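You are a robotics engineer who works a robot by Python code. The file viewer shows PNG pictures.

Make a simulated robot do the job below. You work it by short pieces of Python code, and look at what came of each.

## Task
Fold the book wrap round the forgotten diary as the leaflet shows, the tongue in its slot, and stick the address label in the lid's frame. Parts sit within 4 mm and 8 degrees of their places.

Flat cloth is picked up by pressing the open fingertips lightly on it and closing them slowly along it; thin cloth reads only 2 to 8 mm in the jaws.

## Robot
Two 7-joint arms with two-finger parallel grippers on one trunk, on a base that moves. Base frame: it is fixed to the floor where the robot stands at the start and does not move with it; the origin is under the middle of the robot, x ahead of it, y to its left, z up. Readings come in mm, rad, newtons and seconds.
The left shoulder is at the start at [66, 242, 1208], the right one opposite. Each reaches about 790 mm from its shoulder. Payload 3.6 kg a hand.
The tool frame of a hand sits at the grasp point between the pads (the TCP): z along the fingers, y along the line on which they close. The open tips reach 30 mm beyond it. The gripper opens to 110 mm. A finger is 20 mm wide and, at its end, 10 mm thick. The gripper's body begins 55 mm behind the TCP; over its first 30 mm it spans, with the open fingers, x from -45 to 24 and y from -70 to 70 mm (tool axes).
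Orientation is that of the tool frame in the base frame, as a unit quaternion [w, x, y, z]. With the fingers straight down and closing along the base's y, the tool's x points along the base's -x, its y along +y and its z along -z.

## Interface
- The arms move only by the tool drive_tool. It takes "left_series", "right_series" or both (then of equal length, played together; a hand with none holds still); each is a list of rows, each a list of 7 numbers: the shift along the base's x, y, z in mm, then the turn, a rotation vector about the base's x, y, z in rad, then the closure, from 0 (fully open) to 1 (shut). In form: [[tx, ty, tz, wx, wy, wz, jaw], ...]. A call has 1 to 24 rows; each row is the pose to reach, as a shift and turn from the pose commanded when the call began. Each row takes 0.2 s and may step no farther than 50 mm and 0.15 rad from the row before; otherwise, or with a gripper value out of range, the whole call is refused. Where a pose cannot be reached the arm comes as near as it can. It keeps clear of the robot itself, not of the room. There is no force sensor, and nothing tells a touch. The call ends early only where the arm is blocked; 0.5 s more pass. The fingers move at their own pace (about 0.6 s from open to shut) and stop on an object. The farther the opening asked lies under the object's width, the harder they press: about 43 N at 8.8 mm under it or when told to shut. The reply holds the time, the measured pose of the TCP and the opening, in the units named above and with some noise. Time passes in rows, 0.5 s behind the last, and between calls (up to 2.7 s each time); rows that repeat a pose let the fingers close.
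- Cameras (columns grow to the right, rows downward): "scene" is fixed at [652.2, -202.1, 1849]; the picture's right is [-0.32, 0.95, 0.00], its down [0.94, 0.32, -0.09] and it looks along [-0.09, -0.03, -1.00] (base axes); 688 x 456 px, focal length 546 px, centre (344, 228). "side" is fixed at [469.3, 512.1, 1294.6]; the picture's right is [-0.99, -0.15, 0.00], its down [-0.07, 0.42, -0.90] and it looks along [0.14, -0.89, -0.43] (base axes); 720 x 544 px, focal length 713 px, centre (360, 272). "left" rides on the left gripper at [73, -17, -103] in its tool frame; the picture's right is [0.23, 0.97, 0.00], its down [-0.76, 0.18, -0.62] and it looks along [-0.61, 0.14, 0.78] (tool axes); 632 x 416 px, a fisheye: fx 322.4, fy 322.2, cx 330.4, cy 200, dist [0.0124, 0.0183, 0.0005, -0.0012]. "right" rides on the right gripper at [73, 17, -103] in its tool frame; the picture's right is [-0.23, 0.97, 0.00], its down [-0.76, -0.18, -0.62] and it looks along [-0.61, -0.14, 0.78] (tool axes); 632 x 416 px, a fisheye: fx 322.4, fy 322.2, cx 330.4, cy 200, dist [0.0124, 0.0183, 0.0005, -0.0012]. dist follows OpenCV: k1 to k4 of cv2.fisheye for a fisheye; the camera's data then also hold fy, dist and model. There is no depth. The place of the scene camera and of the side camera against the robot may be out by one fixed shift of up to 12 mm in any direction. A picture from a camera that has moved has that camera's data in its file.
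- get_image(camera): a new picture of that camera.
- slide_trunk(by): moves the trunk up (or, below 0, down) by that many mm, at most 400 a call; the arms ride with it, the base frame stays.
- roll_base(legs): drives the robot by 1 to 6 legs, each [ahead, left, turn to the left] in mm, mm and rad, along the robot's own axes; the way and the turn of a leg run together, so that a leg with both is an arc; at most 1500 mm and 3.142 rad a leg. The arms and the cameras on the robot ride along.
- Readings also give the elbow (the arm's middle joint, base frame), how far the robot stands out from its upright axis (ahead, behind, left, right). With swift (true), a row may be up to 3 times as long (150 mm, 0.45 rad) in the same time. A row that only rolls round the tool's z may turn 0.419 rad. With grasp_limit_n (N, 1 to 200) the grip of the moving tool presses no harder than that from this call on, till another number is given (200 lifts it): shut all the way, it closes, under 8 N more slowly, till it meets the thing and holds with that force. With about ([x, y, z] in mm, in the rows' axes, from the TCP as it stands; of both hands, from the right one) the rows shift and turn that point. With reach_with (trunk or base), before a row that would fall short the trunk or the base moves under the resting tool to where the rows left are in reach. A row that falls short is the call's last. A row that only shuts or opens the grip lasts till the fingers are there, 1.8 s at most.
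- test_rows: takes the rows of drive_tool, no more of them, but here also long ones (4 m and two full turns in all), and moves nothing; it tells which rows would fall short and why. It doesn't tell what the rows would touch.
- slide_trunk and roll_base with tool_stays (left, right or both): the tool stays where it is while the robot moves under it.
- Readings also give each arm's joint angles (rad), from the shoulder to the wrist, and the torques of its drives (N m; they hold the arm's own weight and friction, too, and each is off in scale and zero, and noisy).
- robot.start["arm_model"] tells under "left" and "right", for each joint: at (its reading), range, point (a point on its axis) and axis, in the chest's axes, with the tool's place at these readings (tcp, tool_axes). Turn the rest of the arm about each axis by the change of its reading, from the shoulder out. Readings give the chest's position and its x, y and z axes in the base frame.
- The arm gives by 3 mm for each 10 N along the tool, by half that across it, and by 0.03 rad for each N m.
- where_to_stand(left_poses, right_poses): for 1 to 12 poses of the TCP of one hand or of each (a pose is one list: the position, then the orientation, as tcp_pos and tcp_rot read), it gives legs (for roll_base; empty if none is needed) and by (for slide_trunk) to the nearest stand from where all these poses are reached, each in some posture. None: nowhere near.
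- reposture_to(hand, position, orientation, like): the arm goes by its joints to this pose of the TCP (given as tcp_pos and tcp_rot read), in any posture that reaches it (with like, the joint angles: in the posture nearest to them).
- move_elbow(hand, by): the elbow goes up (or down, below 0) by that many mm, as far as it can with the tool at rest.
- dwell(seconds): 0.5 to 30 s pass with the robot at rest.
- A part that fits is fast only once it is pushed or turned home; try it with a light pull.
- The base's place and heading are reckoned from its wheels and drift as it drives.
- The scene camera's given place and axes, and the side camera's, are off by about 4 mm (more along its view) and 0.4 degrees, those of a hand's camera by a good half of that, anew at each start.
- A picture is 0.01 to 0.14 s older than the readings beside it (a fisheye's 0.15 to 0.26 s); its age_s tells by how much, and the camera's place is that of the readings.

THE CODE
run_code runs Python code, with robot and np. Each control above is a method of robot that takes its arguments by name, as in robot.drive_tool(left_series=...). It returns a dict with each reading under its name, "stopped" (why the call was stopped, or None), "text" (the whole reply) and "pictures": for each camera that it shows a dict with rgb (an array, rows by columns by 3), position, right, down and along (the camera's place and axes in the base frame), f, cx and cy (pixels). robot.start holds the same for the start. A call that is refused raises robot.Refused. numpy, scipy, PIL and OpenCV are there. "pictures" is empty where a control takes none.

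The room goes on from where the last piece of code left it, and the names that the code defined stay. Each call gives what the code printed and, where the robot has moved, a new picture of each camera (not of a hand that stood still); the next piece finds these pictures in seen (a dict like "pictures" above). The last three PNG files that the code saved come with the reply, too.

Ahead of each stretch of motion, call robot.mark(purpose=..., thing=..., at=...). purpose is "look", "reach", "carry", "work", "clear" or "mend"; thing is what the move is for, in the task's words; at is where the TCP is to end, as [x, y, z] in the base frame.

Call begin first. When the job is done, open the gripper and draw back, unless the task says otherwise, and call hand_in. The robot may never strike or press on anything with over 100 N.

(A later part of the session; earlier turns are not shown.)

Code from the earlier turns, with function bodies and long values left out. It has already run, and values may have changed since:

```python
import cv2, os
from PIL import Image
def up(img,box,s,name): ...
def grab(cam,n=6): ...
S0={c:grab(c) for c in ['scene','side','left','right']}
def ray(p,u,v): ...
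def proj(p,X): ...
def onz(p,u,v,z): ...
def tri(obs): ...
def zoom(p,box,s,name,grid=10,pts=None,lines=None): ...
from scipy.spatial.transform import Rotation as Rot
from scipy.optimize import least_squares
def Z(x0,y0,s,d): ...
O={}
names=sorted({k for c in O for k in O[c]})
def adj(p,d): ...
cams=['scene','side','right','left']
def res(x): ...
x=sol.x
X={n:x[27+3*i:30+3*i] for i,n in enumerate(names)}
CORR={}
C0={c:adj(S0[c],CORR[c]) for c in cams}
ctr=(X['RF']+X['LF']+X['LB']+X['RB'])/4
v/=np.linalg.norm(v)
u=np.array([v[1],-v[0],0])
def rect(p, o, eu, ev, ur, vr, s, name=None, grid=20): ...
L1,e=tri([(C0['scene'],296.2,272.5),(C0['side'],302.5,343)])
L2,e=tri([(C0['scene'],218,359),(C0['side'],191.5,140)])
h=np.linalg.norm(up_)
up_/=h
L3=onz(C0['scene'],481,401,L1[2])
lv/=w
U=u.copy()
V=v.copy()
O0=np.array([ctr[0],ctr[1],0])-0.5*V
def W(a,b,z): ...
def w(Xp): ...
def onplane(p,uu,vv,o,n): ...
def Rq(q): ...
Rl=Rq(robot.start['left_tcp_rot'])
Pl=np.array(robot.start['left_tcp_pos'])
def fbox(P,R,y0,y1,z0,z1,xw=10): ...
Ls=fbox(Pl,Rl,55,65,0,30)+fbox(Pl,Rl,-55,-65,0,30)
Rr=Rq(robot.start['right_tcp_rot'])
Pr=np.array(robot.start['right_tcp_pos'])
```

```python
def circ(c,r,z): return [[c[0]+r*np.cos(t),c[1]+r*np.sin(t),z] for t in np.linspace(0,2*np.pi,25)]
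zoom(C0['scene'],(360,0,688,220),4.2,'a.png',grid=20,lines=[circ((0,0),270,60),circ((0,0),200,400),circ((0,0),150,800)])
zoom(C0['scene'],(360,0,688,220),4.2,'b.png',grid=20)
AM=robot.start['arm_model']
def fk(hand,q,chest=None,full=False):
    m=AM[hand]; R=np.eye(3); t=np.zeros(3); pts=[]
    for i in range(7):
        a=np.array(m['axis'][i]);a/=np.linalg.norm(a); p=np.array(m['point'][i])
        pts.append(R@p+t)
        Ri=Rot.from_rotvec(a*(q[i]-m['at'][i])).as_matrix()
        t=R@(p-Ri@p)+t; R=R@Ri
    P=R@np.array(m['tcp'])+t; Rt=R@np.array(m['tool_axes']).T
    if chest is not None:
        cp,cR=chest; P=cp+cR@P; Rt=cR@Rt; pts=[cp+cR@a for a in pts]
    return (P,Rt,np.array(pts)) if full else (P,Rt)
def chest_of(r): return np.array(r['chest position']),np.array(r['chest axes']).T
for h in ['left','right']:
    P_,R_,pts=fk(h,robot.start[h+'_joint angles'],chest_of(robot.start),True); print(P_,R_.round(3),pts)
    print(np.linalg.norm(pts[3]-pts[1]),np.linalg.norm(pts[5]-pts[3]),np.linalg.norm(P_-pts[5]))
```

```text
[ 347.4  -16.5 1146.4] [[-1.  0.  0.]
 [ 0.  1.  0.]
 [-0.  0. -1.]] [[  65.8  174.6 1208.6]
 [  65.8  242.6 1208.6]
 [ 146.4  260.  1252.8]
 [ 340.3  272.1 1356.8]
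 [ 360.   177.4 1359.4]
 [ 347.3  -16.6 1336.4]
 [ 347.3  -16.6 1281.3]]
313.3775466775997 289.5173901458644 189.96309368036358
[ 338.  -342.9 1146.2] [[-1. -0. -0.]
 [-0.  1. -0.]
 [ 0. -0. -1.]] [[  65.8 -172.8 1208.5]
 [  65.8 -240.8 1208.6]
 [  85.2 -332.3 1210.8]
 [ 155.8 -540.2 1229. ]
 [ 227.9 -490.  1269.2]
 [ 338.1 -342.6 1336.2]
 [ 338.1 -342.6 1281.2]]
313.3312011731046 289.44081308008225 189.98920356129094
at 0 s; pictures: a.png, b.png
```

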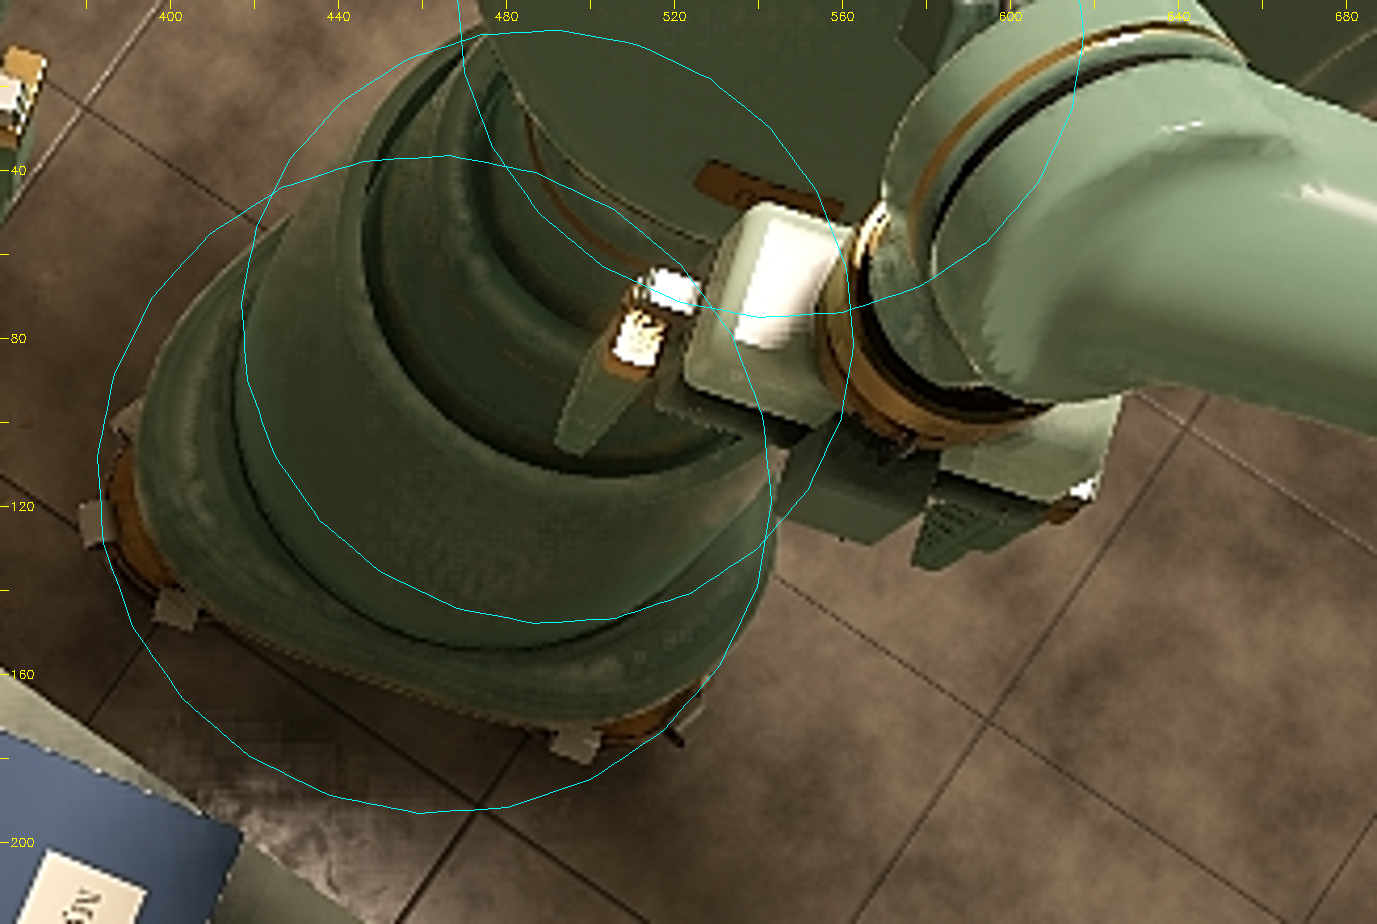

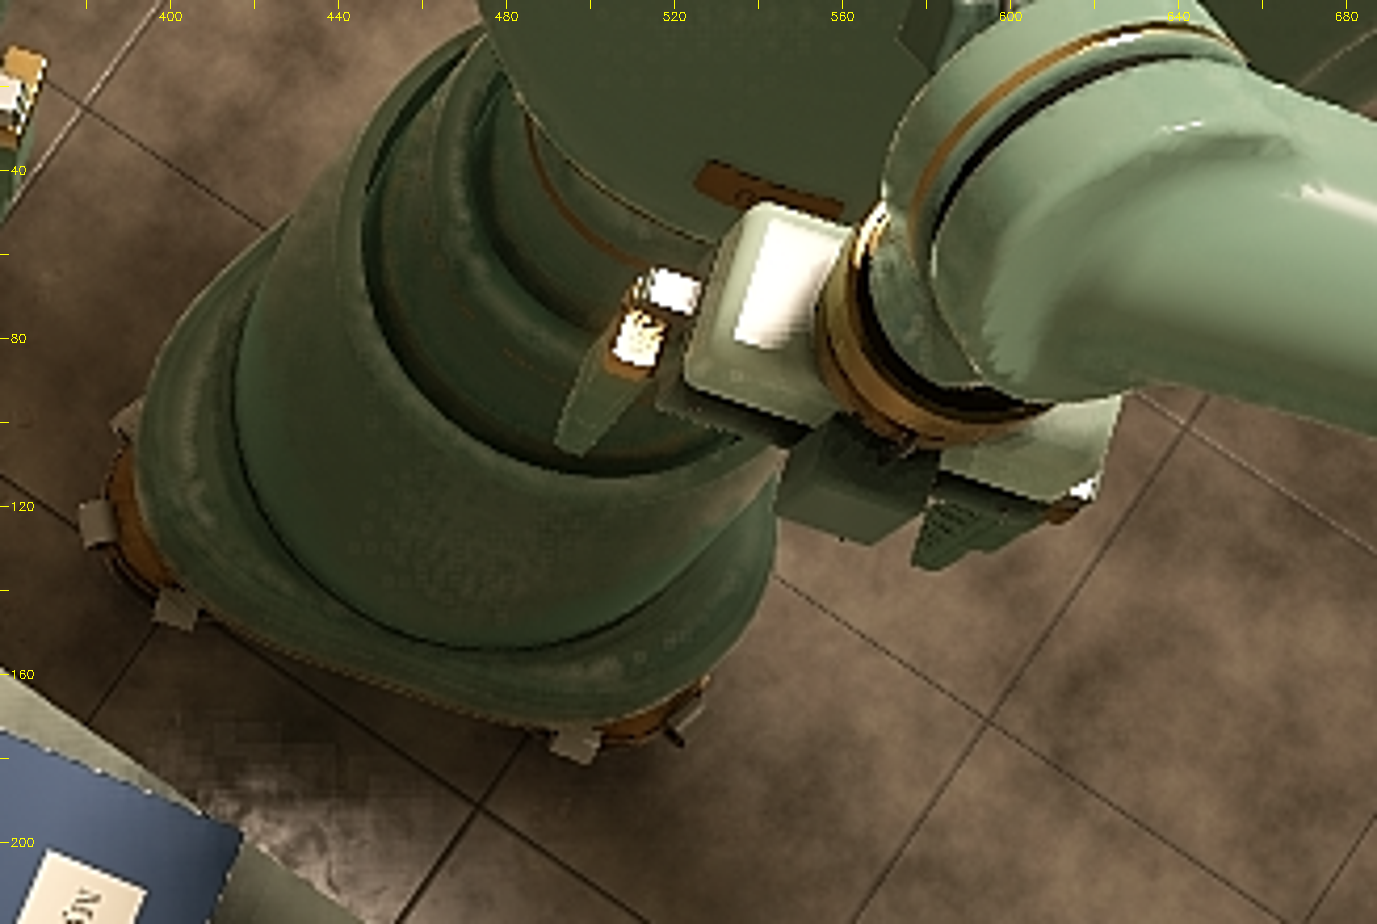

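```python
RW=np.array([U,V,[0,0,1]]).T   # wrap-frame axes in base frame
def ori(xang,tx=0,ty=0):
    """tool orientation in table axes: fingers down, tool x at heading xang (deg); tx: tips lean toward tool +x (deg); ty: tips lean toward tool +y"""
    a=np.radians(xang); xx=np.array([np.cos(a),np.sin(a),0]); zz=np.array([0,0,-1.]); yy=np.cross(zz,xx)
    R=np.array([xx,yy,zz]).T
    return R@Rot.from_euler('y',tx,degrees=True).as_matrix()@Rot.from_euler('x',-ty,degrees=True).as_matrix()
def chest_at(bu,bv,hd,dz=0):
    cp,cR=chest_of(robot.start); Rz=Rot.from_euler('z',hd,degrees=True).as_matrix()
    return np.array([bu,bv,0])+Rz@(cp-[-2.4,-3.3,0])+[0,0,dz],Rz@cR
def ik(hand,P,R,chest,q0,wq=0.5):
    lo,hi=np.array(AM[hand]['range']).T
    def f(q):
        p,r=fk(hand,q,chest)
        return np.concatenate([p-P,200*Rot.from_matrix(r@R.T).as_rotvec(),wq*(q-q0)])
    s=least_squares(f,np.clip(q0,lo+.03,hi-.03),bounds=(lo+.02,hi-.02),max_nfev=40)
    return s.x,np.linalg.norm(s.fun[:6])
def slerp(R0,R1,t): return Rot.from_rotvec(Rot.from_matrix(R1@R0.T).as_rotvec()*t).as_matrix()@R0
def simpath(hand,poses,chest,q0,n=4,verbose=True):
    q=np.array(q0,float); P0,R0=fk(hand,q,chest); out=[]
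    for P,R in poses:
        P=np.array(P,float); em=0
        for k in range(1,n+1):
            q,e=ik(hand,P0+(P-P0)*k/n,slerp(R0,R,k/n),chest,q); em=max(em,e)
        pts=fk(hand,q,chest,True)[2]; P0,R0=P,R
        out.append((q.copy(),em,pts))
        if verbose: print(hand,P,'err %.1f'%em,' '.join('%5.2f'%a for a in q),'elbow',pts[3].round(0))
    return out
dc=np.mean([w(X[k]) for k in ['dNR','dNL','dFL','dFR']],0); dax=w(X['dFL'])+w(X['dFR'])-w(X['dNL'])-w(X['dNR']); dang=np.degrees(np.arctan2(dax[1],dax[0])); print(dc,dang,np.linalg.norm(dax)/2)
def carry(c,ang,z,half=110,t=8):
    e=np.array([np.cos(np.radians(ang)),np.sin(np.radians(ang)),0]); c=np.array([c[0],c[1],z])
    return (c-half*e,ori(ang+180,-t)),(c+half*e,ori(ang+180,t))
seq=[carry(dc,dang,960),carry(dc,dang,858),carry([-130,220],-10,900),carry([-70,110],-50,900),carry([0,0],-90,880),carry([0,0],-90,843)]
for st in [(-480,190,0),(-480,150,5),(-490,220,-8)]:
    ch=chest_at(*st); print(st)
    simpath('left',[s[0] for s in seq]+[([-20,200,827],ori(90)),([0,70,870],ori(90))],ch,robot.start['left_joint angles'])
    simpath('right',[s[1] for s in seq]+[([0,-200,820],ori(90)),([0,-70,870],ori(90))],ch,robot.start['right_joint angles'])
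```

```text
[-144.9  275.8  844.5] 12.444946282678439 189.81693980484079
(-480, 190, 0)
left [-252.3  252.1  960. ] err 5.7  1.86  0.13 -1.94  2.49 -2.30  1.62 -1.03 elbow [-101.  449. 1248.]
left [-252.3  252.1  858. ] err 0.1  1.65  0.07 -2.23  2.36 -2.63  1.53 -0.93 elbow [-100.  436. 1174.]
left [-238.3  239.1  900. ] err 0.0  1.82  0.07 -2.17  2.41 -2.47  1.40 -1.27 elbow [ -99.  434. 1230.]
left [-140.7  194.3  900. ] err 0.0  1.93  0.08 -2.21  2.07 -2.08  1.01 -2.25 elbow [-103.  438. 1264.]
left [ -0. 110. 880.] err 54.6  2.02 -0.28 -2.51  1.54 -1.57  0.46 -2.98 elbow [-124.  333. 1279.]
left [ -0. 110. 843.] err 53.8  1.92 -0.30 -2.55  1.47 -1.60  0.45 -2.98 elbow [-120.  328. 1248.]
left [-20. 200. 827.] err 49.4  1.91 -0.14 -2.55  1.65 -1.81  0.61 -2.98 elbow [-107.  377. 1249.]
left [  0.  70. 870.] err 71.4  1.95 -0.38 -2.46  1.42 -1.62  0.64 -2.98 elbow [-132.  303. 1257.]
right [-37.5 299.5 960. ] err 0.0  1.46 -0.18 -1.44  1.14  2.12 -2.09  1.80 elbow [-118.   36. 1140.]
right [-37.5 299.5 858. ] err 0.0  1.26 -0.22 -1.49  0.97  1.84 -1.89  1.58 elbow [-140.   49. 1085.]
right [-21.7 200.9 900. ] err 0.0  1.36  0.15 -1.49  1.40  1.98 -1.90  2.02 elbow [-116.  -66. 1106.]
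right [  0.7  25.7 900. ] err 0.0  1.34  0.67 -1.45  1.66  1.96 -1.75  2.38 elbow [-164. -217. 1119.]
right [   0. -110.  880.] err 0.0  1.26  1.00 -1.42  1.68  1.87 -1.54  2.69 elbow [-235. -294. 1130.]
right [   0. -110.  843.] err 0.0  1.19  0.96 -1.42  1.62  1.80 -1.45  2.63 elbow [-233. -287. 1113.]
right [   0. -200.  820.] err 0.0  1.16  1.03 -1.44  1.48  1.73 -1.45  2.47 elbow [-250. -300. 1116.]
right [  0. -70. 870.] err 0.0  1.30  0.86 -1.50  1.71  1.78 -1.65  2.93 elbow [-204. -266. 1123.]
(-480, 150, 5)
left [-252.3  252.1  960. ] err 14.9  1.84  0.22 -1.95  2.49 -2.30  1.63 -1.21 elbow [-130.  470. 1241.]
left [-252.3  252.1  858. ] err 9.1  1.59  0.21 -2.21  2.40 -2.72  1.60 -1.13 elbow [-132.  470. 1158.]
left [-238.3  239.1  900. ] err 0.0  1.76  0.20 -2.15  2.45 -2.54  1.46 -1.47 elbow [-127.  466. 1212.]
left [-140.7  194.3  900. ] err 0.0  1.87  0.17 -2.16  2.08 -2.13  1.09 -2.41 elbow [-127.  455. 1246.]
left [ -0. 110. 880.] err 58.3  2.05 -0.31 -2.55  1.57 -1.58  0.38 -2.98 elbow [-142.  315. 1286.]
left [ -0. 110. 843.] err 57.5  1.92 -0.30 -2.55  1.50 -1.67  0.42 -2.98 elbow [-134.  319. 1250.]
left [-20. 200. 827.] err 53.7  1.91 -0.13 -2.55  1.67 -1.89  0.60 -2.98 elbow [-124.  372. 1249.]
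left [  0.  70. 870.] err 73.5  1.97 -0.38 -2.47  1.46 -1.67  0.60 -2.98 elbow [-144.  293. 1262.]
right [-37.5 299.5 960. ] err 0.0  1.44 -0.19 -1.39  1.08  2.09 -2.11  1.84 elbow [-108.   33. 1136.]
right [-37.5 299.5 858. ] err 0.0  1.25 -0.24 -1.44  0.90  1.81 -1.89  1.61 elbow [-132.   45. 1085.]
right [-21.7 200.9 900. ] err 0.0  1.33  0.15 -1.45  1.39  1.97 -1.92  2.10 elbow [ -97.  -74. 1100.]
right [  0.7  25.7 900. ] err 0.0  1.30  0.70 -1.41  1.72  1.93 -1.76  2.51 elbow [-138. -237. 1113.]
right [   0. -110.  880.] err 0.0  1.20  1.06 -1.38  1.80  1.83 -1.53  2.82 elbow [-212. -324. 1129.]
right [   0. -110.  843.] err 0.0  1.13  1.03 -1.39  1.73  1.75 -1.44  2.77 elbow [-210. -318. 1113.]
right [   0. -200.  820.] err 0.0  1.09  1.11 -1.40  1.63  1.69 -1.43  2.61 elbow [-232. -335. 1119.]
right [  0. -70. 870.] err 0.0  1.75  0.83 -2.14  1.80  1.82 -1.24  2.98 elbow [-145. -274. 1205.]
(-490, 220, -8)
left [-252.3  252.1  960. ] err 3.5  1.85  0.15 -1.94  2.49 -2.30  1.64 -0.91 elbow [ -78.  429. 1247.]
left [-252.3  252.1  858. ] err 0.0  1.64  0.08 -2.22  2.35 -2.61  1.54 -0.82 elbow [ -79.  414. 1173.]
left [-238.3  239.1  900. ] err 0.0  1.82  0.09 -2.17  2.40 -2.46  1.41 -1.17 elbow [ -78.  414. 1229.]
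left [-140.7  194.3  900. ] err 0.0  1.94  0.13 -2.23  2.08 -2.10  1.01 -2.14 elbow [ -81.  429. 1266.]
left [ -0. 110. 880.] err 48.5  2.00 -0.17 -2.50  1.55 -1.57  0.51 -2.98 elbow [-103.  342. 1276.]
left [ -0. 110. 843.] err 47.8  1.91 -0.20 -2.55  1.47 -1.58  0.48 -2.98 elbow [-101.  334. 1247.]
left [-20. 200. 827.] err 43.2  1.90 -0.04 -2.55  1.65 -1.78  0.64 -2.98 elbow [ -86.  382. 1248.]
left [  0.  70. 870.] err 66.3  1.95 -0.31 -2.49  1.41 -1.57  0.66 -2.98 elbow [-118.  303. 1258.]
right [-37.5 299.5 960. ] err 0.0  1.43 -0.31 -1.39  0.99  2.07 -2.14  1.66 elbow [-162.   58. 1138.]
right [-37.5 299.5 858. ] err 0.0  1.25 -0.36 -1.46  0.79  1.79 -1.90  1.40 elbow [-184.   77. 1090.]
right [-21.7 200.9 900. ] err 0.0  1.34  0.01 -1.45  1.23  1.97 -1.96  1.87 elbow [-161.  -41. 1103.]
right [  0.7  25.7 900. ] err 0.0  1.34  0.48 -1.40  1.44  1.97 -1.83  2.24 elbow [-202. -181. 1111.]
right [   0. -110.  880.] err 0.0  1.28  0.78 -1.37  1.44  1.90 -1.64  2.56 elbow [-261. -252. 1114.]
right [   0. -110.  843.] err 0.0  1.21  0.74 -1.37  1.37  1.83 -1.56  2.49 elbow [-261. -243. 1097.]
right [   0. -200.  820.] err 0.0  1.19  0.78 -1.37  1.21  1.74 -1.54  2.31 elbow [-271. -252. 1097.]
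right [  0. -70. 870.] err 0.0  1.31  0.67 -1.45  1.49  1.80 -1.70  2.77 elbow [-237. -228. 1112.]
at 0 s; pictures: none, as the robot has not moved
```

```python
ST=(-482,218,-8)
def torobot(P,R,st=ST):
    Rz=Rot.from_euler('z',-st[2],degrees=True).as_matrix()
    return Rz@(np.array(P,float)-[st[0],st[1],0])+[-2.4,-3.3,0],Rz@R
CMD={h:[np.array(robot.start[h+'_tcp_pos']),Rq(robot.start[h+'_tcp_rot']),0.] for h in ['left','right']}
def rows_from(h,poses):
    P0,R0,_=CMD[h]
    return [[*map(float,P-P0),*map(float,Rot.from_matrix(R@R0.T).as_rotvec()),float(j)] for P,R,j in poses]
def carry(c,ang,z,half=110,t=8):
    e=np.array([np.cos(np.radians(ang)),np.sin(np.radians(ang)),0]); c=np.array([c[0],c[1],z])
    return (c-half*e,ori(ang,t)),(c+half*e,ori(ang+180,t))
seq=[carry(dc,dang,960,125),carry(dc,dang,858),carry([-130,220],-10,900),carry([-70,110],-50,900),carry([0,0],-90,880),carry([0,0],-90,843)]
Lp=[(np.array([300,60,1100.]),ori(250)),(np.array([240,100,1030.]),ori(320))]+[torobot(*s[0]) for s in seq]+[torobot([-20,200,827],ori(-90)),torobot([0,80,870],ori(-90,20))]
Rp=[(np.array([430,-220,1100.]),ori(185)),(np.array([480,-50,1030.]),ori(192))]+[torobot(*s[1]) for s in seq]+[torobot([0,-200,820],ori(90)),torobot([0,-80,870],ori(90,20))]
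r=robot.test_rows(left_series=rows_from('left',[(*p,0.2) for p in Lp]),right_series=rows_from('right',[(*p,0.2) for p in Rp]))
print(r.keys()); print(r['text'])
ch=chest_at(*ST)
simpath('left',Lp,chest_of(robot.start),robot.start['left_joint angles']);
simpath('right',Rp,chest_of(robot.start),robot.start['right_joint angles']);
print(w(onz(C0['side'],406,429,797)),w(onz(C0['side'],418,430,797)))
```

```text
dict_keys(['stopped', 'text', 'left hand would fall short', 'pictures'])
left hand would fall short: row 2, 3, 4, 5, 6 (row 2: the arm would meet the robot's body; short by 27.0 mm and 0.332 rad; another posture of the arm reaches the last pose; with reach_with the robot looks for a place from which the rows are in reach)
left [ 300.   60. 1100.] err 0.0  2.10  0.43 -1.63  2.27 -1.74  1.71 -0.64 elbow [ 339.  345. 1322.]
left [ 240.  100. 1030.] err 16.0  1.86  0.47 -1.66  2.49 -1.98  1.76  0.77 elbow [ 354.  357. 1253.]
left [206.3  57.2 960. ] err 19.7  1.73  0.10 -1.87  2.49 -2.38  1.82  2.20 elbow [ 379.  245. 1210.]
left [220.3  62.5 858. ] err 3.5  1.56  0.12 -2.18  2.37 -2.69  1.66  2.25 elbow [ 373.  257. 1150.]
left [236.   51.5 900. ] err 0.0  1.73  0.12 -2.12  2.42 -2.53  1.54  1.91 elbow [ 379.  256. 1204.]
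left [338.9  20.7 900. ] err 0.0  1.87  0.18 -2.16  2.11 -2.18  1.13  0.97 elbow [ 375.  275. 1245.]
left [489.9 -43.2 880. ] err 0.0  1.71  0.00 -2.08  1.30 -1.68  1.11 -0.50 elbow [ 378.  218. 1198.]
left [489.9 -43.2 843. ] err 0.0  1.63 -0.02 -2.11  1.22 -1.69  1.06 -0.51 elbow [ 375.  210. 1172.]
left [457.6  43.2 827. ] err 0.0  1.70  0.13 -2.23  1.50 -1.79  1.07 -0.37 elbow [ 378.  260. 1192.]
left [494.1 -72.9 870. ] err 0.0  1.62  0.05 -2.00  1.29 -1.69  0.92 -0.47 elbow [ 377.  231. 1171.]
right [ 430. -220. 1100.] err 0.0  1.65  0.86 -1.23  2.00  2.55 -2.36  1.94 elbow [ 290. -459. 1207.]
right [ 480.  -50. 1030.] err 0.0  1.49  0.31 -1.26  1.62  2.22 -2.30  1.89 elbow [ 367. -308. 1154.]
right [440.5 144.5 960. ] err 0.0  1.41 -0.35 -1.34  0.91  2.02 -2.18  1.63 elbow [ 339. -106. 1135.]
right [426.5 139.3 858. ] err 0.0  1.22 -0.35 -1.42  0.84  1.76 -1.94  1.45 elbow [ 319. -106. 1082.]
right [455.8  43.8 900. ] err 0.0  1.31  0.02 -1.41  1.27  1.95 -2.01  1.92 elbow [ 356. -218. 1093.]
right [ 502.4 -126.5  900. ] err 0.0  1.29  0.49 -1.35  1.49  1.95 -1.88  2.28 elbow [ 333. -363. 1101.]
right [ 520.6 -261.   880. ] err 0.0  1.22  0.79 -1.30  1.49  1.88 -1.68  2.59 elbow [ 283. -442. 1106.]
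right [ 520.6 -261.   843. ] err 0.0  1.16  0.75 -1.30  1.42  1.81 -1.60  2.52 elbow [ 281. -434. 1089.]
right [ 533.1 -350.2  820. ] err 0.0  1.14  0.80 -1.30  1.26  1.71 -1.58  2.35 elbow [ 271. -445. 1089.]
right [ 516.4 -231.3  870. ] err 0.0  1.15  0.77 -1.23  1.44  1.98 -1.56  2.45 elbow [ 278. -439. 1090.]
[-197.6  314.4  797. ] [-210.4  310.3  797. ]
at 0 s; pictures: scene, side
```

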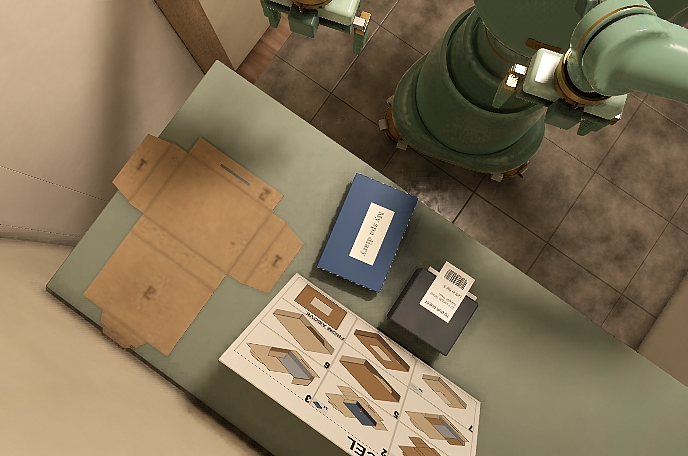

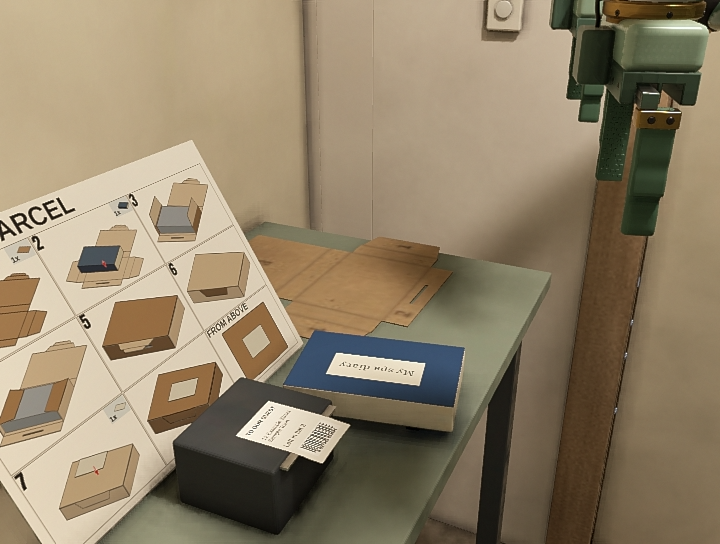

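```python
def tile(names,out):
    ims=[Image.open(n) for n in names]; Wd=sum(i.width for i in ims); H=max(i.height for i in ims)
    T=Image.new('RGB',(Wd,H)); xx=0
    for i in ims: T.paste(i,(xx,0)); xx+=i.width
    for n in names: os.remove(n)
    T.save(out)
LsL=fbox(Pl,Rl,55,65,0,30)+fbox(Pl,Rl,-55,-65,0,30); LsR=fbox(Pr,Rr,55,65,0,30)+fbox(Pr,Rr,-55,-65,0,30)
zoom(S0['left'],(150,90,230,180),9,'t1.png',lines=LsL); zoom(S0['left'],(420,140,500,230),9,'t2.png',lines=LsL); tile(['t1.png','t2.png'],'a.png')
zoom(S0['right'],(165,150,245,240),9,'t1.png',lines=LsR); zoom(S0['right'],(430,100,510,190),9,'t2.png',lines=LsR); tile(['t1.png','t2.png'],'b.png')
zoom(C0['side'],(550,60,630,130),9,'t1.png',lines=LsR); zoom(C0['scene'],(250,0,380,70),6,'t2.png',lines=LsR); tile(['t1.png','t2.png'],'c.png')
for h,P_,R_ in [('left',Pl,Rl),('right',Pr,Rr)]: print(R_.T@(S0[h]['position']-P_),(R_.T@np.array([S0[h][k] for k in ['right','down','along']]).T).T.round(4).tolist())
```

```text
[  72.4  -17.  -103.4] [[0.2271, 0.9738, -0.0003], [-0.7606, 0.1771, -0.6247], [-0.6083, 0.142, 0.7809]]
[  70.8   17.  -102.2] [[-0.2276, 0.9737, 0.0009], [-0.7605, -0.1772, -0.6246], [-0.6081, -0.1428, 0.7808]]
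at 0 s; pictures: a.png, b.png, c.png
```

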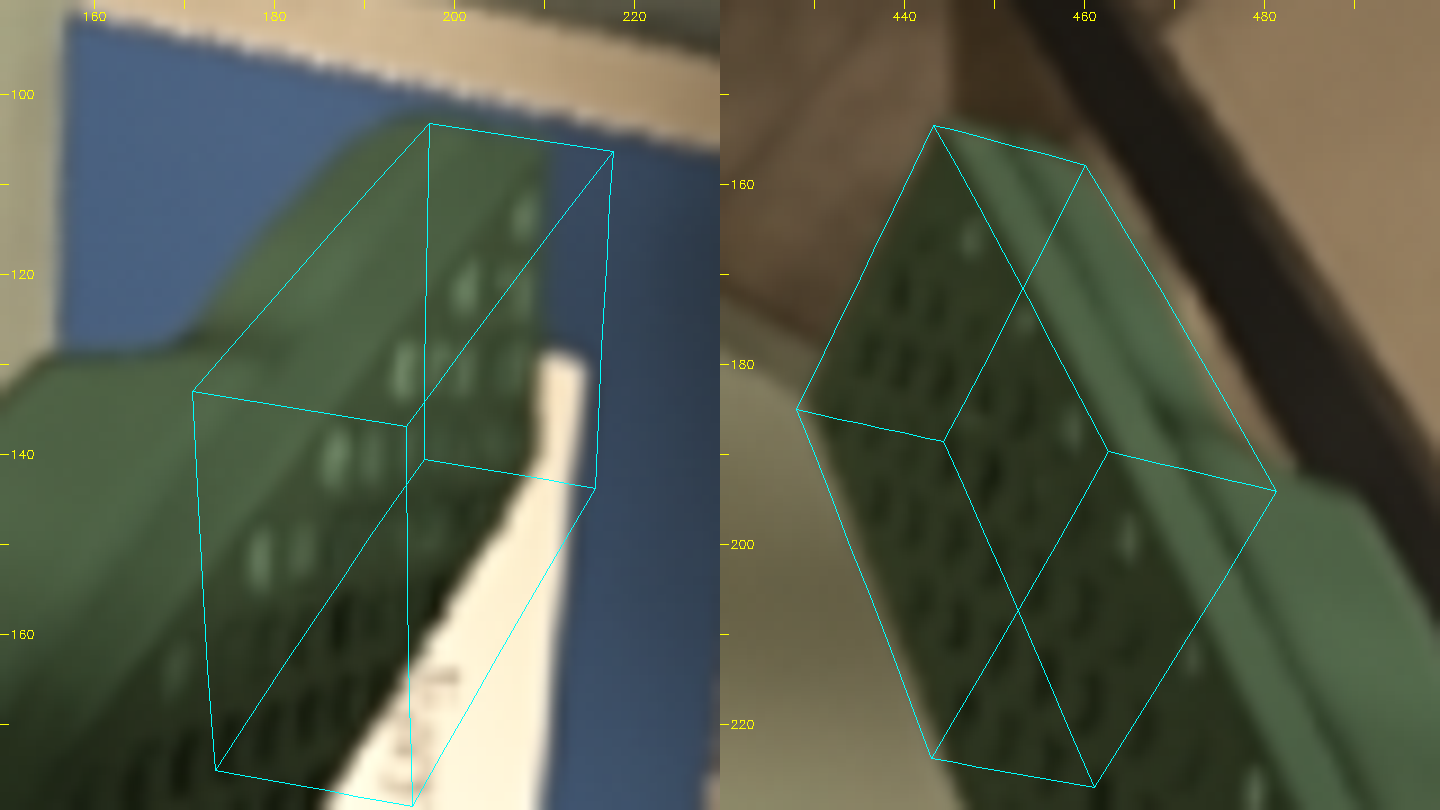

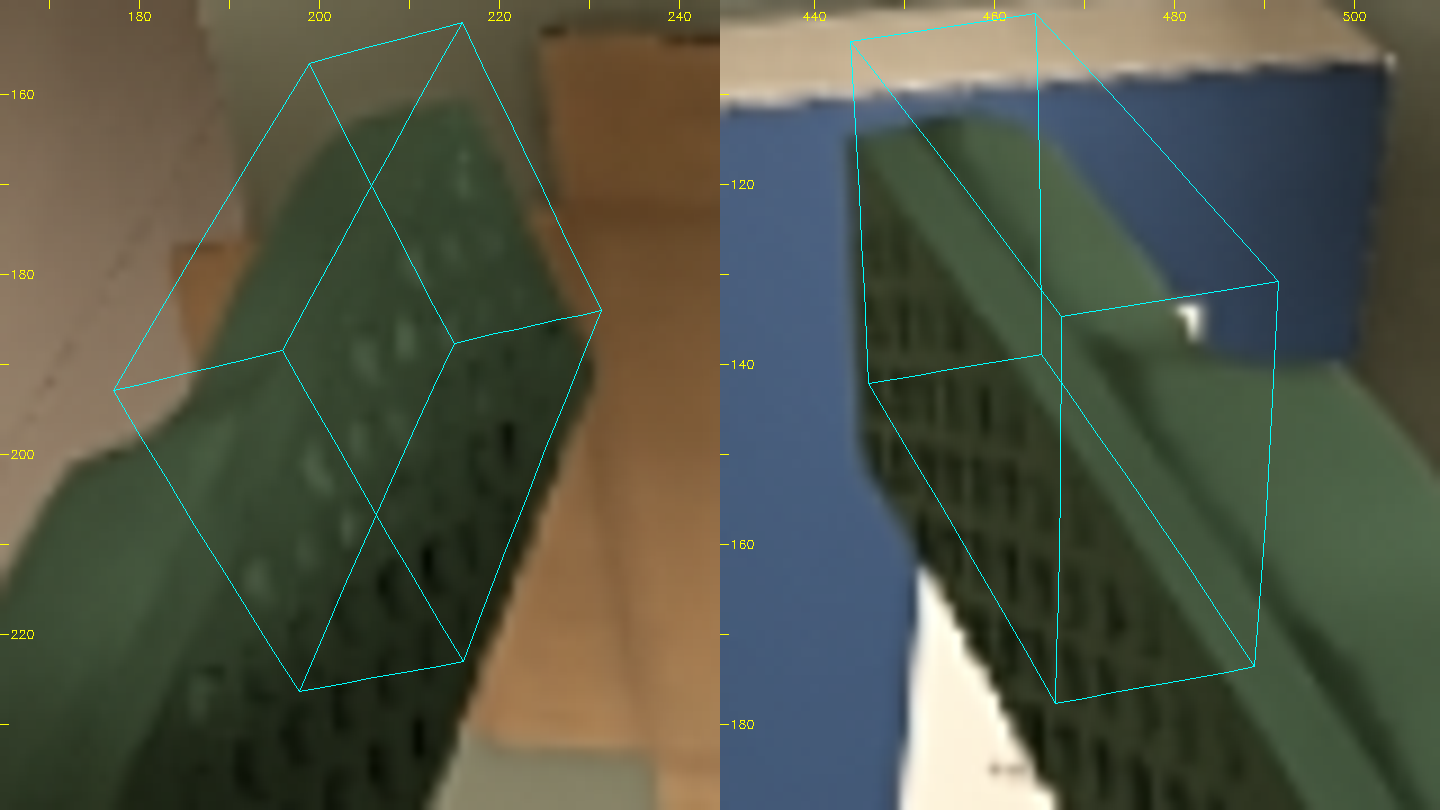

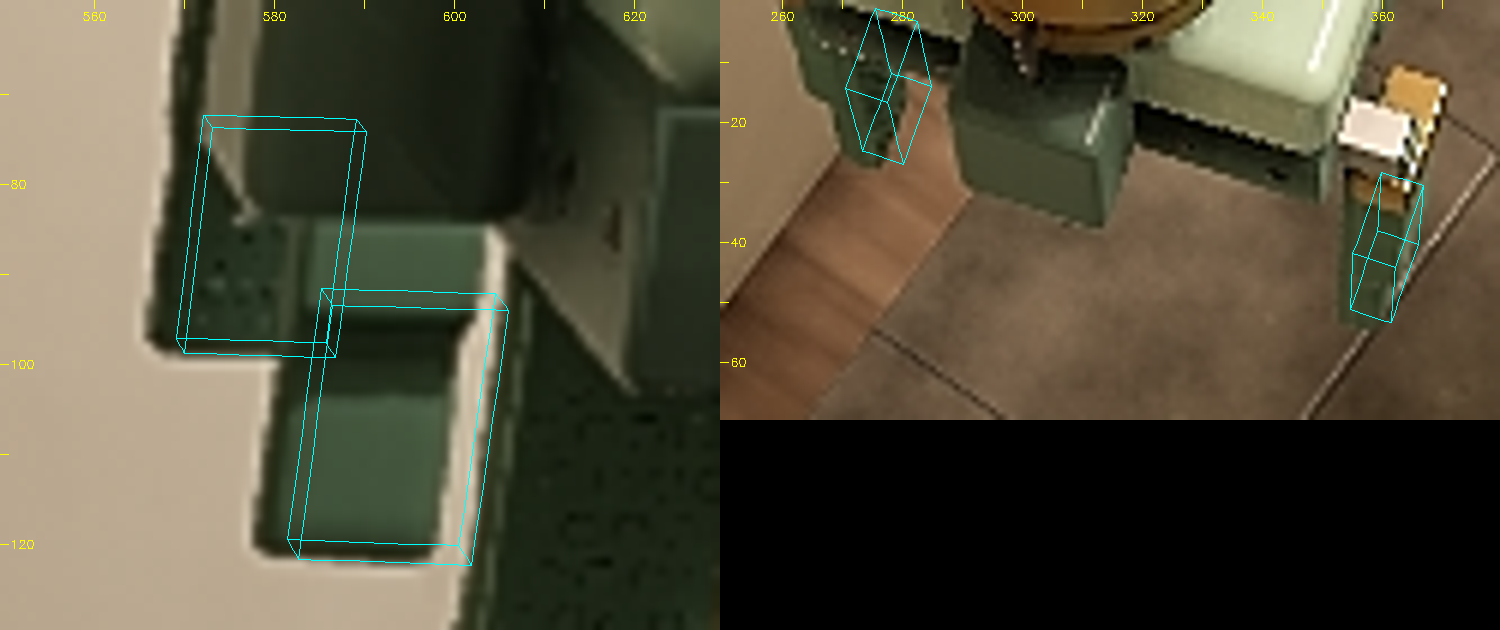

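```python
for i in range(3):
    print([robot.get_image(camera=c)['pictures'][c]['position'] for c in ['left','right']])
def blob(p,uu,vv,r=13):
    g=p['rgb'].astype(float)[...,1]; y0,x0=int(vv)-r,int(uu)-r
    a=g[y0:y0+2*r+1,x0:x0+2*r+1]; m=(a<45).astype(np.uint8)
    n,lab=cv2.connectedComponents(m); k=np.bincount(lab[r-3:r+4,r-3:r+4].ravel())[1:].argmax()+1
    pts=cv2.findNonZero((lab==k).astype(np.uint8)); hull=cv2.convexHull(pts); M=cv2.moments(hull)
    return (x0+M['m10']/M['m00'],y0+M['m01']/M['m00'])
SC={'left':[blob(S0['left'],*q) for q in [(119,237),(217,259),(462,293),(531,298)]],'right':[blob(S0['right'],*q) for q in [(135,304),(199,301),(427,273),(522,253)]]}
print({k:np.array(v_) for k,v_ in SC.items()})
FT={'left':{**Z(150,90,9,{(10,-55,30):(548,130),(-10,-55,30):(541,462)}),**Z(420,140,9,{(10,55,30):(216,124),(-10,55,30):(83,400)})},
    'right':{**Z(165,150,9,{(10,-55,30):(463,98),(-10,-55,30):(596,372)}),**Z(430,100,9,{(10,55,30):(125,137),(-10,55,30):(140,470)})}}
FF={'side':[('left',(-10,55,30),Z(540,0,5,{0:(403,1156)})[0]),('left',(10,-55,30),Z(540,0,5,{0:(410,903)})[0]),('left',(-10,-55,30),Z(540,0,5,{0:(283,902)})[0]),('right',(-10,-55,30),Z(550,60,9,{0:(152,356)})[0]),('right',(-10,55,30),Z(550,60,9,{0:(252,545)})[0])],
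    'scene':[('right',(-10,-55,30),Z(250,0,6,{0:(878-720,170)})[0]),('right',(-10,55,30),Z(250,0,6,{0:(1340-720,320)})[0])]}
HP={'left':(Pl,Rl),'right':(Pr,Rr)}
def toolcam(h):
    s=1 if h=='right' else -1
    p=dict(S0[h]); p['position']=np.array([73,17.*s,-103]); A=np.array([[-.2273*s,.9738,0],[-.7605,-.1772*s,-.6246],[-.6082,-.1424*s,.7809]])
    uu,_,vt=np.linalg.svd(A); A=uu@vt
    p['right'],p['down'],p['along']=A; return p
def place(tc,P_,R_):
    q=dict(tc); q['position']=P_+R_@tc['position']
    for k in ['right','down','along']: q[k]=R_@tc[k]
    return q
def build(x):
    sh=x[:3]; cs={}; tc={}; hp={}
    for i,c in enumerate(cams):
        d=x[3+6*i:9+6*i].copy()
        if i<2: d[:3]+=sh; cs[c]=adj(S0[c],d)
        else:
            e=x[27+6*(i-2):33+6*(i-2)]
            hp[c]=(HP[c][0]+e[:3],Rot.from_rotvec(e[3:]).as_matrix()@HP[c][1])
            tc[c]=adj(toolcam(c),d); cs[c]=place(tc[c],*hp[c])
    return cs,tc,hp
def res2(x):
    cs,tc,hp=build(x); r=list(x[:3]/7)
    for i in range(4):
        d=x[3+6*i:9+6*i]; r+=list(d[:3]/(3 if i<2 else 1.8))+list(d[3:]/(0.005 if i<2 else 0.004))
    for i in range(2):
        e=x[27+6*i:33+6*i]; r+=list(e[:3]/.5)+list(e[3:]/.002)
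    a,b,sx,sz=x[39:43]; r.append((sx-24)/1.5)
    XX=x[43:].reshape(-1,3)
    for c in cams:
        for n,uv in O[c].items(): r+=list((proj(cs[c],XX[names.index(n)])[0]-uv)/0.5)
    for h in ['left','right']:
        for pt,uv in FT[h].items(): r+=list((proj(tc[h],pt)[0]-uv)/0.7)
        for y,uv in zip([-b,-a,a,b],SC[h]): r+=list((proj(tc[h],[sx,y,sz])[0]-uv)/0.5)
    for c in FF:
        for h,pt,uv in FF[c]: r+=list((proj(cs[c],hp[h][0]+hp[h][1]@np.array(pt))[0]-uv)/0.7)
    return np.array(r)
x0=np.concatenate([np.zeros(39),[28,50,24,-63]]+[X[n] for n in names])
sol=least_squares(res2,x0,x_scale='jac',loss='soft_l1'); x2=sol.x
print(x2[:3]); 
for i in range(4): print(cams[i],x2[3+6*i:6+6*i],np.degrees(x2[6+6*i:9+6*i]).round(2).tolist())
print(x2[27:39].round(3).tolist(),x2[39:43]); rr=res2(x2); print(np.sqrt(np.mean(rr**2)),rr[-46:])
X2={n:x2[43+3*i:46+3*i] for i,n in enumerate(names)}
for n in names: print(n,X2[n],X2[n]-X[n])
```

```text
[array([ 275.5,  -34.8, 1248.1]), array([ 267.4, -326.8, 1247.8])]
[array([ 275.5,  -34.8, 1248.1]), array([ 267.4, -326.8, 1247.8])]
[array([ 275.5,  -34.8, 1248.1]), array([ 267.4, -326.8, 1247.8])]
{'left': array([[119.1, 237.6],
       [217.9, 259.3],
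       [462.3, 292.7],
       [530.2, 297.1]]), 'right': array([[135.8, 303.7],
       [199.9, 301. ],
       [427.1, 273.3],
       [522.5, 253.2]])}
[-6.5 -1.2 -2.6]
scene [ 0.1  2.5 -4.1] [0.17, -0.05, 0.07]
side [-1.  -3.1  2.6] [-0.08, -0.05, 0.04]
right [2.  0.3 2. ] [-0.04, 0.04, -0.34]
left [-2.8  2.3  3.2] [0.11, -0.05, 0.07]
[-0.027, 0.071, -0.331, -0.0, -0.0, -0.001, 0.052, -0.065, 0.353, -0.003, 0.0, 0.0] [ 25.   45.6  23.1 -62.8]
0.5648643897554659 [ 1.4 -0.   0.4  2.3  0.4 -1.5 -0.9  1.2 -0.2 -0.2  0.   0.2  0.1  0.1 -0.3 -0.3  0.9 -0.4  1.6  0.9 -0.1 -0.6 -0.3 -0.3 -0.1  0.5 -0.1  0.  -0.1 -0.1 -0.1
 -0.1 -0.6 -0.8  1.   1.4  0.8  0.1  0.3 -0.3  0.1 -0.7  1.8  0.2 -0.7 -0.3]
LB [ 708.9 -411.9  803. ] [-6.9  4.8  4.7]
LF [ 568.8 -370.4  803. ] [-5.2  4.   4.3]
RB [ 650.6 -601.9  803.7] [-6.2  7.5  5.2]
RF [ 512.7 -562.5  803.2] [-4.4  6.6  5. ]
bNL [ 460.6 -116.7  817.1] [-4.2  0.9  3.4]
bNR [ 453.1 -240.   814.9] [-3.3  2.1  2.6]
dFL [ 648.2 -130.9  847.1] [-6.3  1.1  3.1]
dFR [ 639.5 -253.4  847.5] [-6.1  2.6  3.6]
dNL [ 460.7 -117.5  848.6] [-4.3  1.   3.1]
dNR [ 452.6 -240.2  847.9] [-3.9  2.2  3.2]
fwL [ 531.2 -361.   802.7] [-4.8  3.8  4.3]
fwR [ 475.7 -550.6  803. ] [-3.9  6.4  5. ]
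knot [ 650.7 -421.7  803.1] [-6.2  4.8  4.6]
lFL [658.8  -1.8 876.7] [-6.5 -0.4  2.3]
lFR [643.4 -60.4 876.5] [-6.3  0.3  2.5]
lNL [572.   20.7 874. ] [-5.7 -0.5  2.6]
lNR [556.9 -37.5 873.4] [-5.5  0.2  2.7]
lfB [ 718.3 -325.2  802.9] [-7.1  3.7  4.2]
lfF [ 607.8 -294.   799.1] [-5.8  3.1  4.2]
lidR [ 833.1 -656.   802.2] [-8.4  8.2  5.6]
pFL [ 605.8 -157.1  849.1] [-5.9  1.5  3.2]
pFR [ 602.6 -204.   848.8] [-5.8  2.   3.4]
pNL [ 499.4 -149.8  848.7] [-4.7  1.5  3.3]
pNR [ 496.2 -197.1  848.7] [-4.7  1.8  3.2]
rfB [ 613.9 -682.5  802.2] [-5.6  8.6  5.6]
rfF [ 502.5 -649.1  802.9] [-4.2  7.9  5.2]
slL [ 533.5 -428.9  804.2] [-4.7  4.7  4.4]
slR [ 514.5 -495.2  803.1] [-4.5  5.6  4.8]
tNR [ 319.4 -572.5  802.2] [-1.8  6.4  4.8]
at 0 s; pictures: none, as the robot has not moved
```

```python
CS,TC,_=build(x2); FIX={c:CS[c] for c in ['scene','side']}
X=X2
ctr=(X['RF']+X['LF']+X['LB']+X['RB'])/4
V=(X['LF']-X['RF']+X['LB']-X['RB']+X['fwL']-X['fwR']); V[2]=0; V/=np.linalg.norm(V); U=np.array([V[1],-V[0],0])
O0=np.array([ctr[0],ctr[1],0])-0.5*V; RW=np.array([U,V,[0,0,1]]).T
XW={n:w(X[n]) for n in names}
for n in ['RF','LF','LB','RB','fwL','fwR','dNR','dNL','dFL','dFR','bNL','lfB','rfF','tNR']: print(n,XW[n])
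def tocam_w(p):
    q=dict(p); q['position']=w(p['position'])
    for k in ['right','down','along']: q[k]=RW.T@p[k]
    return q
FIXW={c:tocam_w(FIX[c]) for c in FIX}   # fixed cameras in table axes
dc=np.mean([XW[k] for k in ['dNR','dNL','dFL','dFR']],0); dax=XW['dFL']+XW['dFR']-XW['dNL']-XW['dNR']; dang=np.degrees(np.arctan2(dax[1],dax[0])); print(dc,dang,np.linalg.norm(dax)/2, w([-2.4,-3.3,0]),np.degrees(np.arctan2(U[1],U[0])))
EP=np.array([10,0,30.])
def at(pt,R,ref=EP): return np.array(pt,float)-R@np.array(ref,float),R
def carry(c,ang,z,half,t=7):
    e=np.array([np.cos(np.radians(ang)),np.sin(np.radians(ang)),0]); c=np.array([c[0],c[1],z])
    return at(c-half*e,ori(ang,t)),at(c+half*e,ori(ang+180,t))
S1=(-577,228,16.5); S2=(-480,240,-11)
seq=[torobot(*a,S1) for s in [carry(dc,dang,910,110),carry(dc,dang,826,91),carry(dc,dang,860,91),carry([-140,265],-20,900,91),carry([-115,250],-60,905,91)] for a in s]
seq+=[torobot(*a,S2) for s in [carry([0,0],-90,850,91),carry([0,0],-90,812,91)] for a in s]
Lp=[(np.array([335,-20,1080.]),ori(240)),(np.array([320,-40,1010.]),ori(300))]+seq[0::2]+[torobot(*at([-20,190,802],ori(-90)),S2),torobot(*at([0,70,842],ori(-90,20)),S2)]
Rp=[(np.array([430,-290,1090.]),ori(180)),(np.array([510,-200,1020.]),ori(178))]+seq[1::2]+[torobot(*at([0,-190,802],ori(90)),S2),torobot(*at([0,-70,842],ori(90,20)),S2)]
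r=robot.test_rows(left_series=rows_from('left',[(*p,0.2) for p in Lp]),right_series=rows_from('right',[(*p,0.2) for p in Rp]))
print(r['text'])
simpath('left',Lp,chest_of(robot.start),robot.start['left_joint angles']);
simpath('right',Rp,chest_of(robot.start),robot.start['right_joint angles']);
```

```text
RF [ -71.9 -100.   803.2]
LF [-72.9 100.2 803. ]
LB [ 73.3 100.3 803. ]
RB [ 71.5 -98.5 803.7]
fwL [-111.6   98.4  802.7]
fwR [-110.8  -99.1  803. ]
dNR [-221.3  191.8  847.9]
dNL [-248.5  311.8  848.6]
dFL [-64.9 352.4 847.1]
dFR [-38.4 232.4 847.5]
bNL [-248.9  312.5  817.1]
lfB [ 57.5 186.1 802.9]
rfF [ -57.  -185.9  802.9]
tNR [-254.4 -164.6  802.2]
[-143.3  272.1  847.8] 12.48592976613639 187.71624823152405 [-725.   289.4    0. ] -16.546657337020218
every row is in reach
left [ 335.  -20. 1080.] err 0.0  2.04  0.17 -1.68  1.97 -1.78  1.67 -0.84 elbow [ 361.  265. 1311.]
left [ 320.  -40. 1010.] err 0.0  1.83  0.08 -1.71  1.97 -2.01  1.69  0.31 elbow [ 377.  240. 1245.]
left [302.7 -75.5 938.6] err 0.0  1.59 -0.05 -1.76  1.93 -2.41  1.80  1.39 elbow [ 373.  197. 1168.]
left [321.6 -76.9 854.6] err 0.0  1.43 -0.06 -1.88  1.76 -2.51  1.65  1.36 elbow [ 362.  197. 1117.]
left [321.6 -76.9 888.6] err 0.0  1.50 -0.05 -1.83  1.82 -2.47  1.70  1.35 elbow [ 368.  199. 1139.]
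left [343.  -29.7 928.6] err 0.0  1.65  0.15 -1.83  1.99 -2.30  1.55  0.80 elbow [ 378.  260. 1187.]
left [422.4 -11.7 933.6] err 0.0  1.72  0.22 -1.87  1.75 -2.02  1.37 -0.19 elbow [ 376.  285. 1206.]
left [494.6 -44.6 878.6] err 0.0  1.58  0.04 -1.88  1.26 -1.94  1.31 -0.51 elbow [ 375.  226. 1163.]
left [494.6 -44.6 840.6] err 0.0  1.50  0.01 -1.91  1.18 -1.96  1.26 -0.52 elbow [ 370.  218. 1139.]
left [456.8  45.2 832. ] err 0.0  1.57  0.23 -2.01  1.52 -2.05  1.29 -0.39 elbow [ 372.  287. 1156.]
left [497.5 -59.3 866.8] err 0.0  1.48  0.13 -1.80  1.33 -1.96  1.09 -0.45 elbow [ 370.  255. 1134.]
right [ 430. -290. 1090.] err 0.0  1.59  1.05 -1.20  2.00  2.51 -2.34  1.82 elbow [ 245. -498. 1200.]
right [ 510. -200. 1020.] err 0.0  1.44  0.67 -1.21  1.67  2.19 -2.25  1.79 elbow [ 322. -412. 1152.]
right [549.3 -92.8 938.6] err 0.0  1.36  0.25 -1.23  1.16  2.01 -2.15  1.67 elbow [ 360. -291. 1114.]
right [530.3 -91.5 854.6] err 0.0  1.19  0.24 -1.24  1.15  1.79 -1.97  1.55 elbow [ 341. -289. 1067.]
right [530.3 -91.5 888.6] err 0.0  1.25  0.27 -1.24  1.21  1.89 -2.05  1.63 elbow [ 348. -297. 1084.]
right [ 511.2 -154.1  928.6] err 0.0  1.31  0.54 -1.27  1.50  2.02 -2.00  2.21 elbow [ 330. -377. 1109.]
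right [ 471.2 -215.1  933.6] err 0.0  1.29  0.83 -1.30  1.80  1.97 -1.84  2.84 elbow [ 281. -451. 1123.]
right [ 534.5 -250.   878.6] err 0.0  1.21  0.71 -1.25  1.41  1.86 -1.74  2.55 elbow [ 294. -424. 1098.]
right [ 534.5 -250.   840.6] err 0.0  1.15  0.68 -1.25  1.34  1.78 -1.65  2.48 elbow [ 292. -415. 1080.]
right [ 552.7 -343.6  832. ] err 0.0  1.16  0.74 -1.24  1.18  1.72 -1.65  2.28 elbow [ 284. -430. 1088.]
right [ 531.7 -235.3  866.8] err 0.0  1.14  0.71 -1.17  1.33  1.99 -1.63  2.37 elbow [ 286. -425. 1083.]
at 0 s; pictures: scene, side
```

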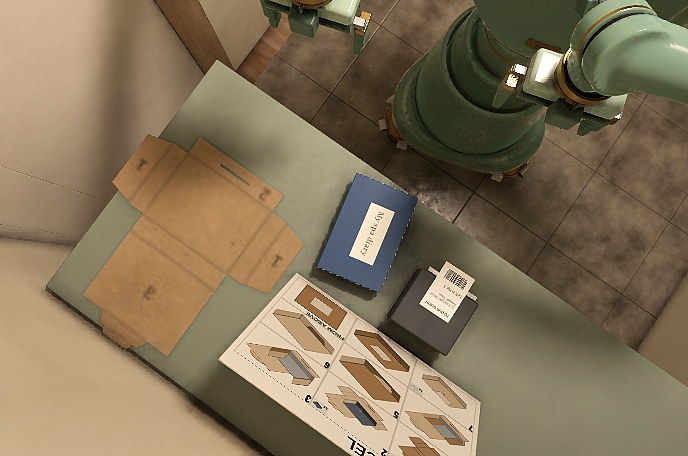

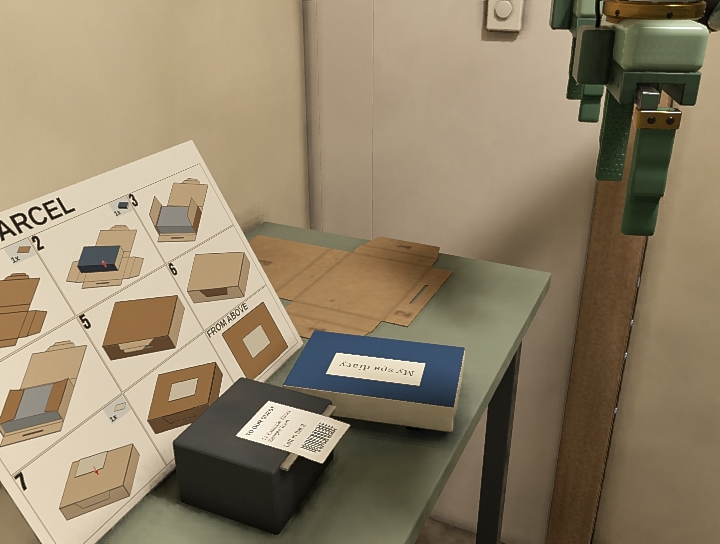

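```python
from scipy.interpolate import PchipInterpolator
REG={'t':np.zeros(3),'a':0.0}   # small correction: true table pose = REG applied to the pose as read
def _Rz(a): return Rot.from_euler('z',a).as_matrix()
def b2t(P_,R_=None):
    p=_Rz(REG['a'])@w(P_)+REG['t']
    return p if R_ is None else (p,_Rz(REG['a'])@RW.T@R_)
def t2b(P_,R_=None):
    p=W(*(_Rz(-REG['a'])@(np.array(P_,float)-REG['t'])))
    return p if R_ is None else (p,RW@_Rz(-REG['a'])@R_)
LAST=dict(robot.start)
def meas(h,r=None):
    r=r or LAST; return np.array(r[h+'_tcp_pos']),Rq(r[h+'_tcp_rot'])
def report(r=None):
    r=r or LAST
    print('t',r['time'],'stopped',r['stopped'],'base',r.get('robot x, y, heading'),'chest',r['chest position'],'out',r['stands out'])
    for h in ['left','right']:
        P_,R_=meas(h,r); Rt=RW.T
        print(h,'tcp',b2t(P_),'meas-cmd',Rt@(P_-CMD[h][0]),'rot(mrad)',1000*Rt@Rot.from_matrix(R_@CMD[h][1].T).as_rotvec(),'w',r[h+'_grip_width'],'elbow',b2t(r[h+'_elbow']).round(0))
        print('    q',r[h+'_joint angles'],'tau',r[h+'_joint torques'])
def resync(hs=('left','right')):
    for h in hs: CMD[h][0],CMD[h][1]=meas(h)
def roll(legs,**kw):
    global LAST
    b0=LAST['robot x, y, heading']
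    LAST=robot.roll_base(legs=legs,**kw); print(LAST['text'][:200])
    b1=LAST['robot x, y, heading']
    if not kw:
        for h in CMD:
            Rz=_Rz(b1[2]-b0[2]); CMD[h][0]=Rz@(CMD[h][0]-[b0[0],b0[1],0])+[b1[0],b1[1],0]; CMD[h][1]=Rz@CMD[h][1]
    report()
robot.mark(purpose='reach',thing='diary',at=[float(a) for a in W(-240,250,856)])
roll([[124,-101,0]])
```

```text
time: 2.4
left_tcp_pos: [470.6, -118.0, 1145.2]
left_tcp_rot: [-0.002, -0.001, 1.0, 0.0]
left_grip_width: 110.0
left_joint angles: [2.201, 0.187, -1.648, 1.869, -1.63, 1.749, -2.047]
left_joint torque
t 2.4 stopped None base [122.1, -104.1, 0.003] chest [168.5, -102.0, 1209.5] out [421.0, 315.0, 325.0, 611.0]
left tcp [-238.9  314.1 1145.2] meas-cmd [-1.4 -0.9  0.6] rot(mrad) [-0.6  1.9 -1. ] w 110.0 elbow [-333.  590. 1356.]
    q [2.201, 0.187, -1.648, 1.869, -1.63, 1.749, -2.047] tau [12.12, 2.31, 7.01, -2.63, 0.1, 0.03, -0.11]
right tcp [-154.    -1.1 1144.8] meas-cmd [-1.3 -1.4 -0.8] rot(mrad) [ 0.  0. -1.] w 110.0 elbow [-274. -242. 1228.]
    q [1.812, 1.36, -1.215, 2.229, 2.859, -2.482, 1.899] tau [10.58, -0.67, 8.17, -1.22, 0.1, 0.02, 0.04]
at 2 s; pictures: scene, right, left, side
```

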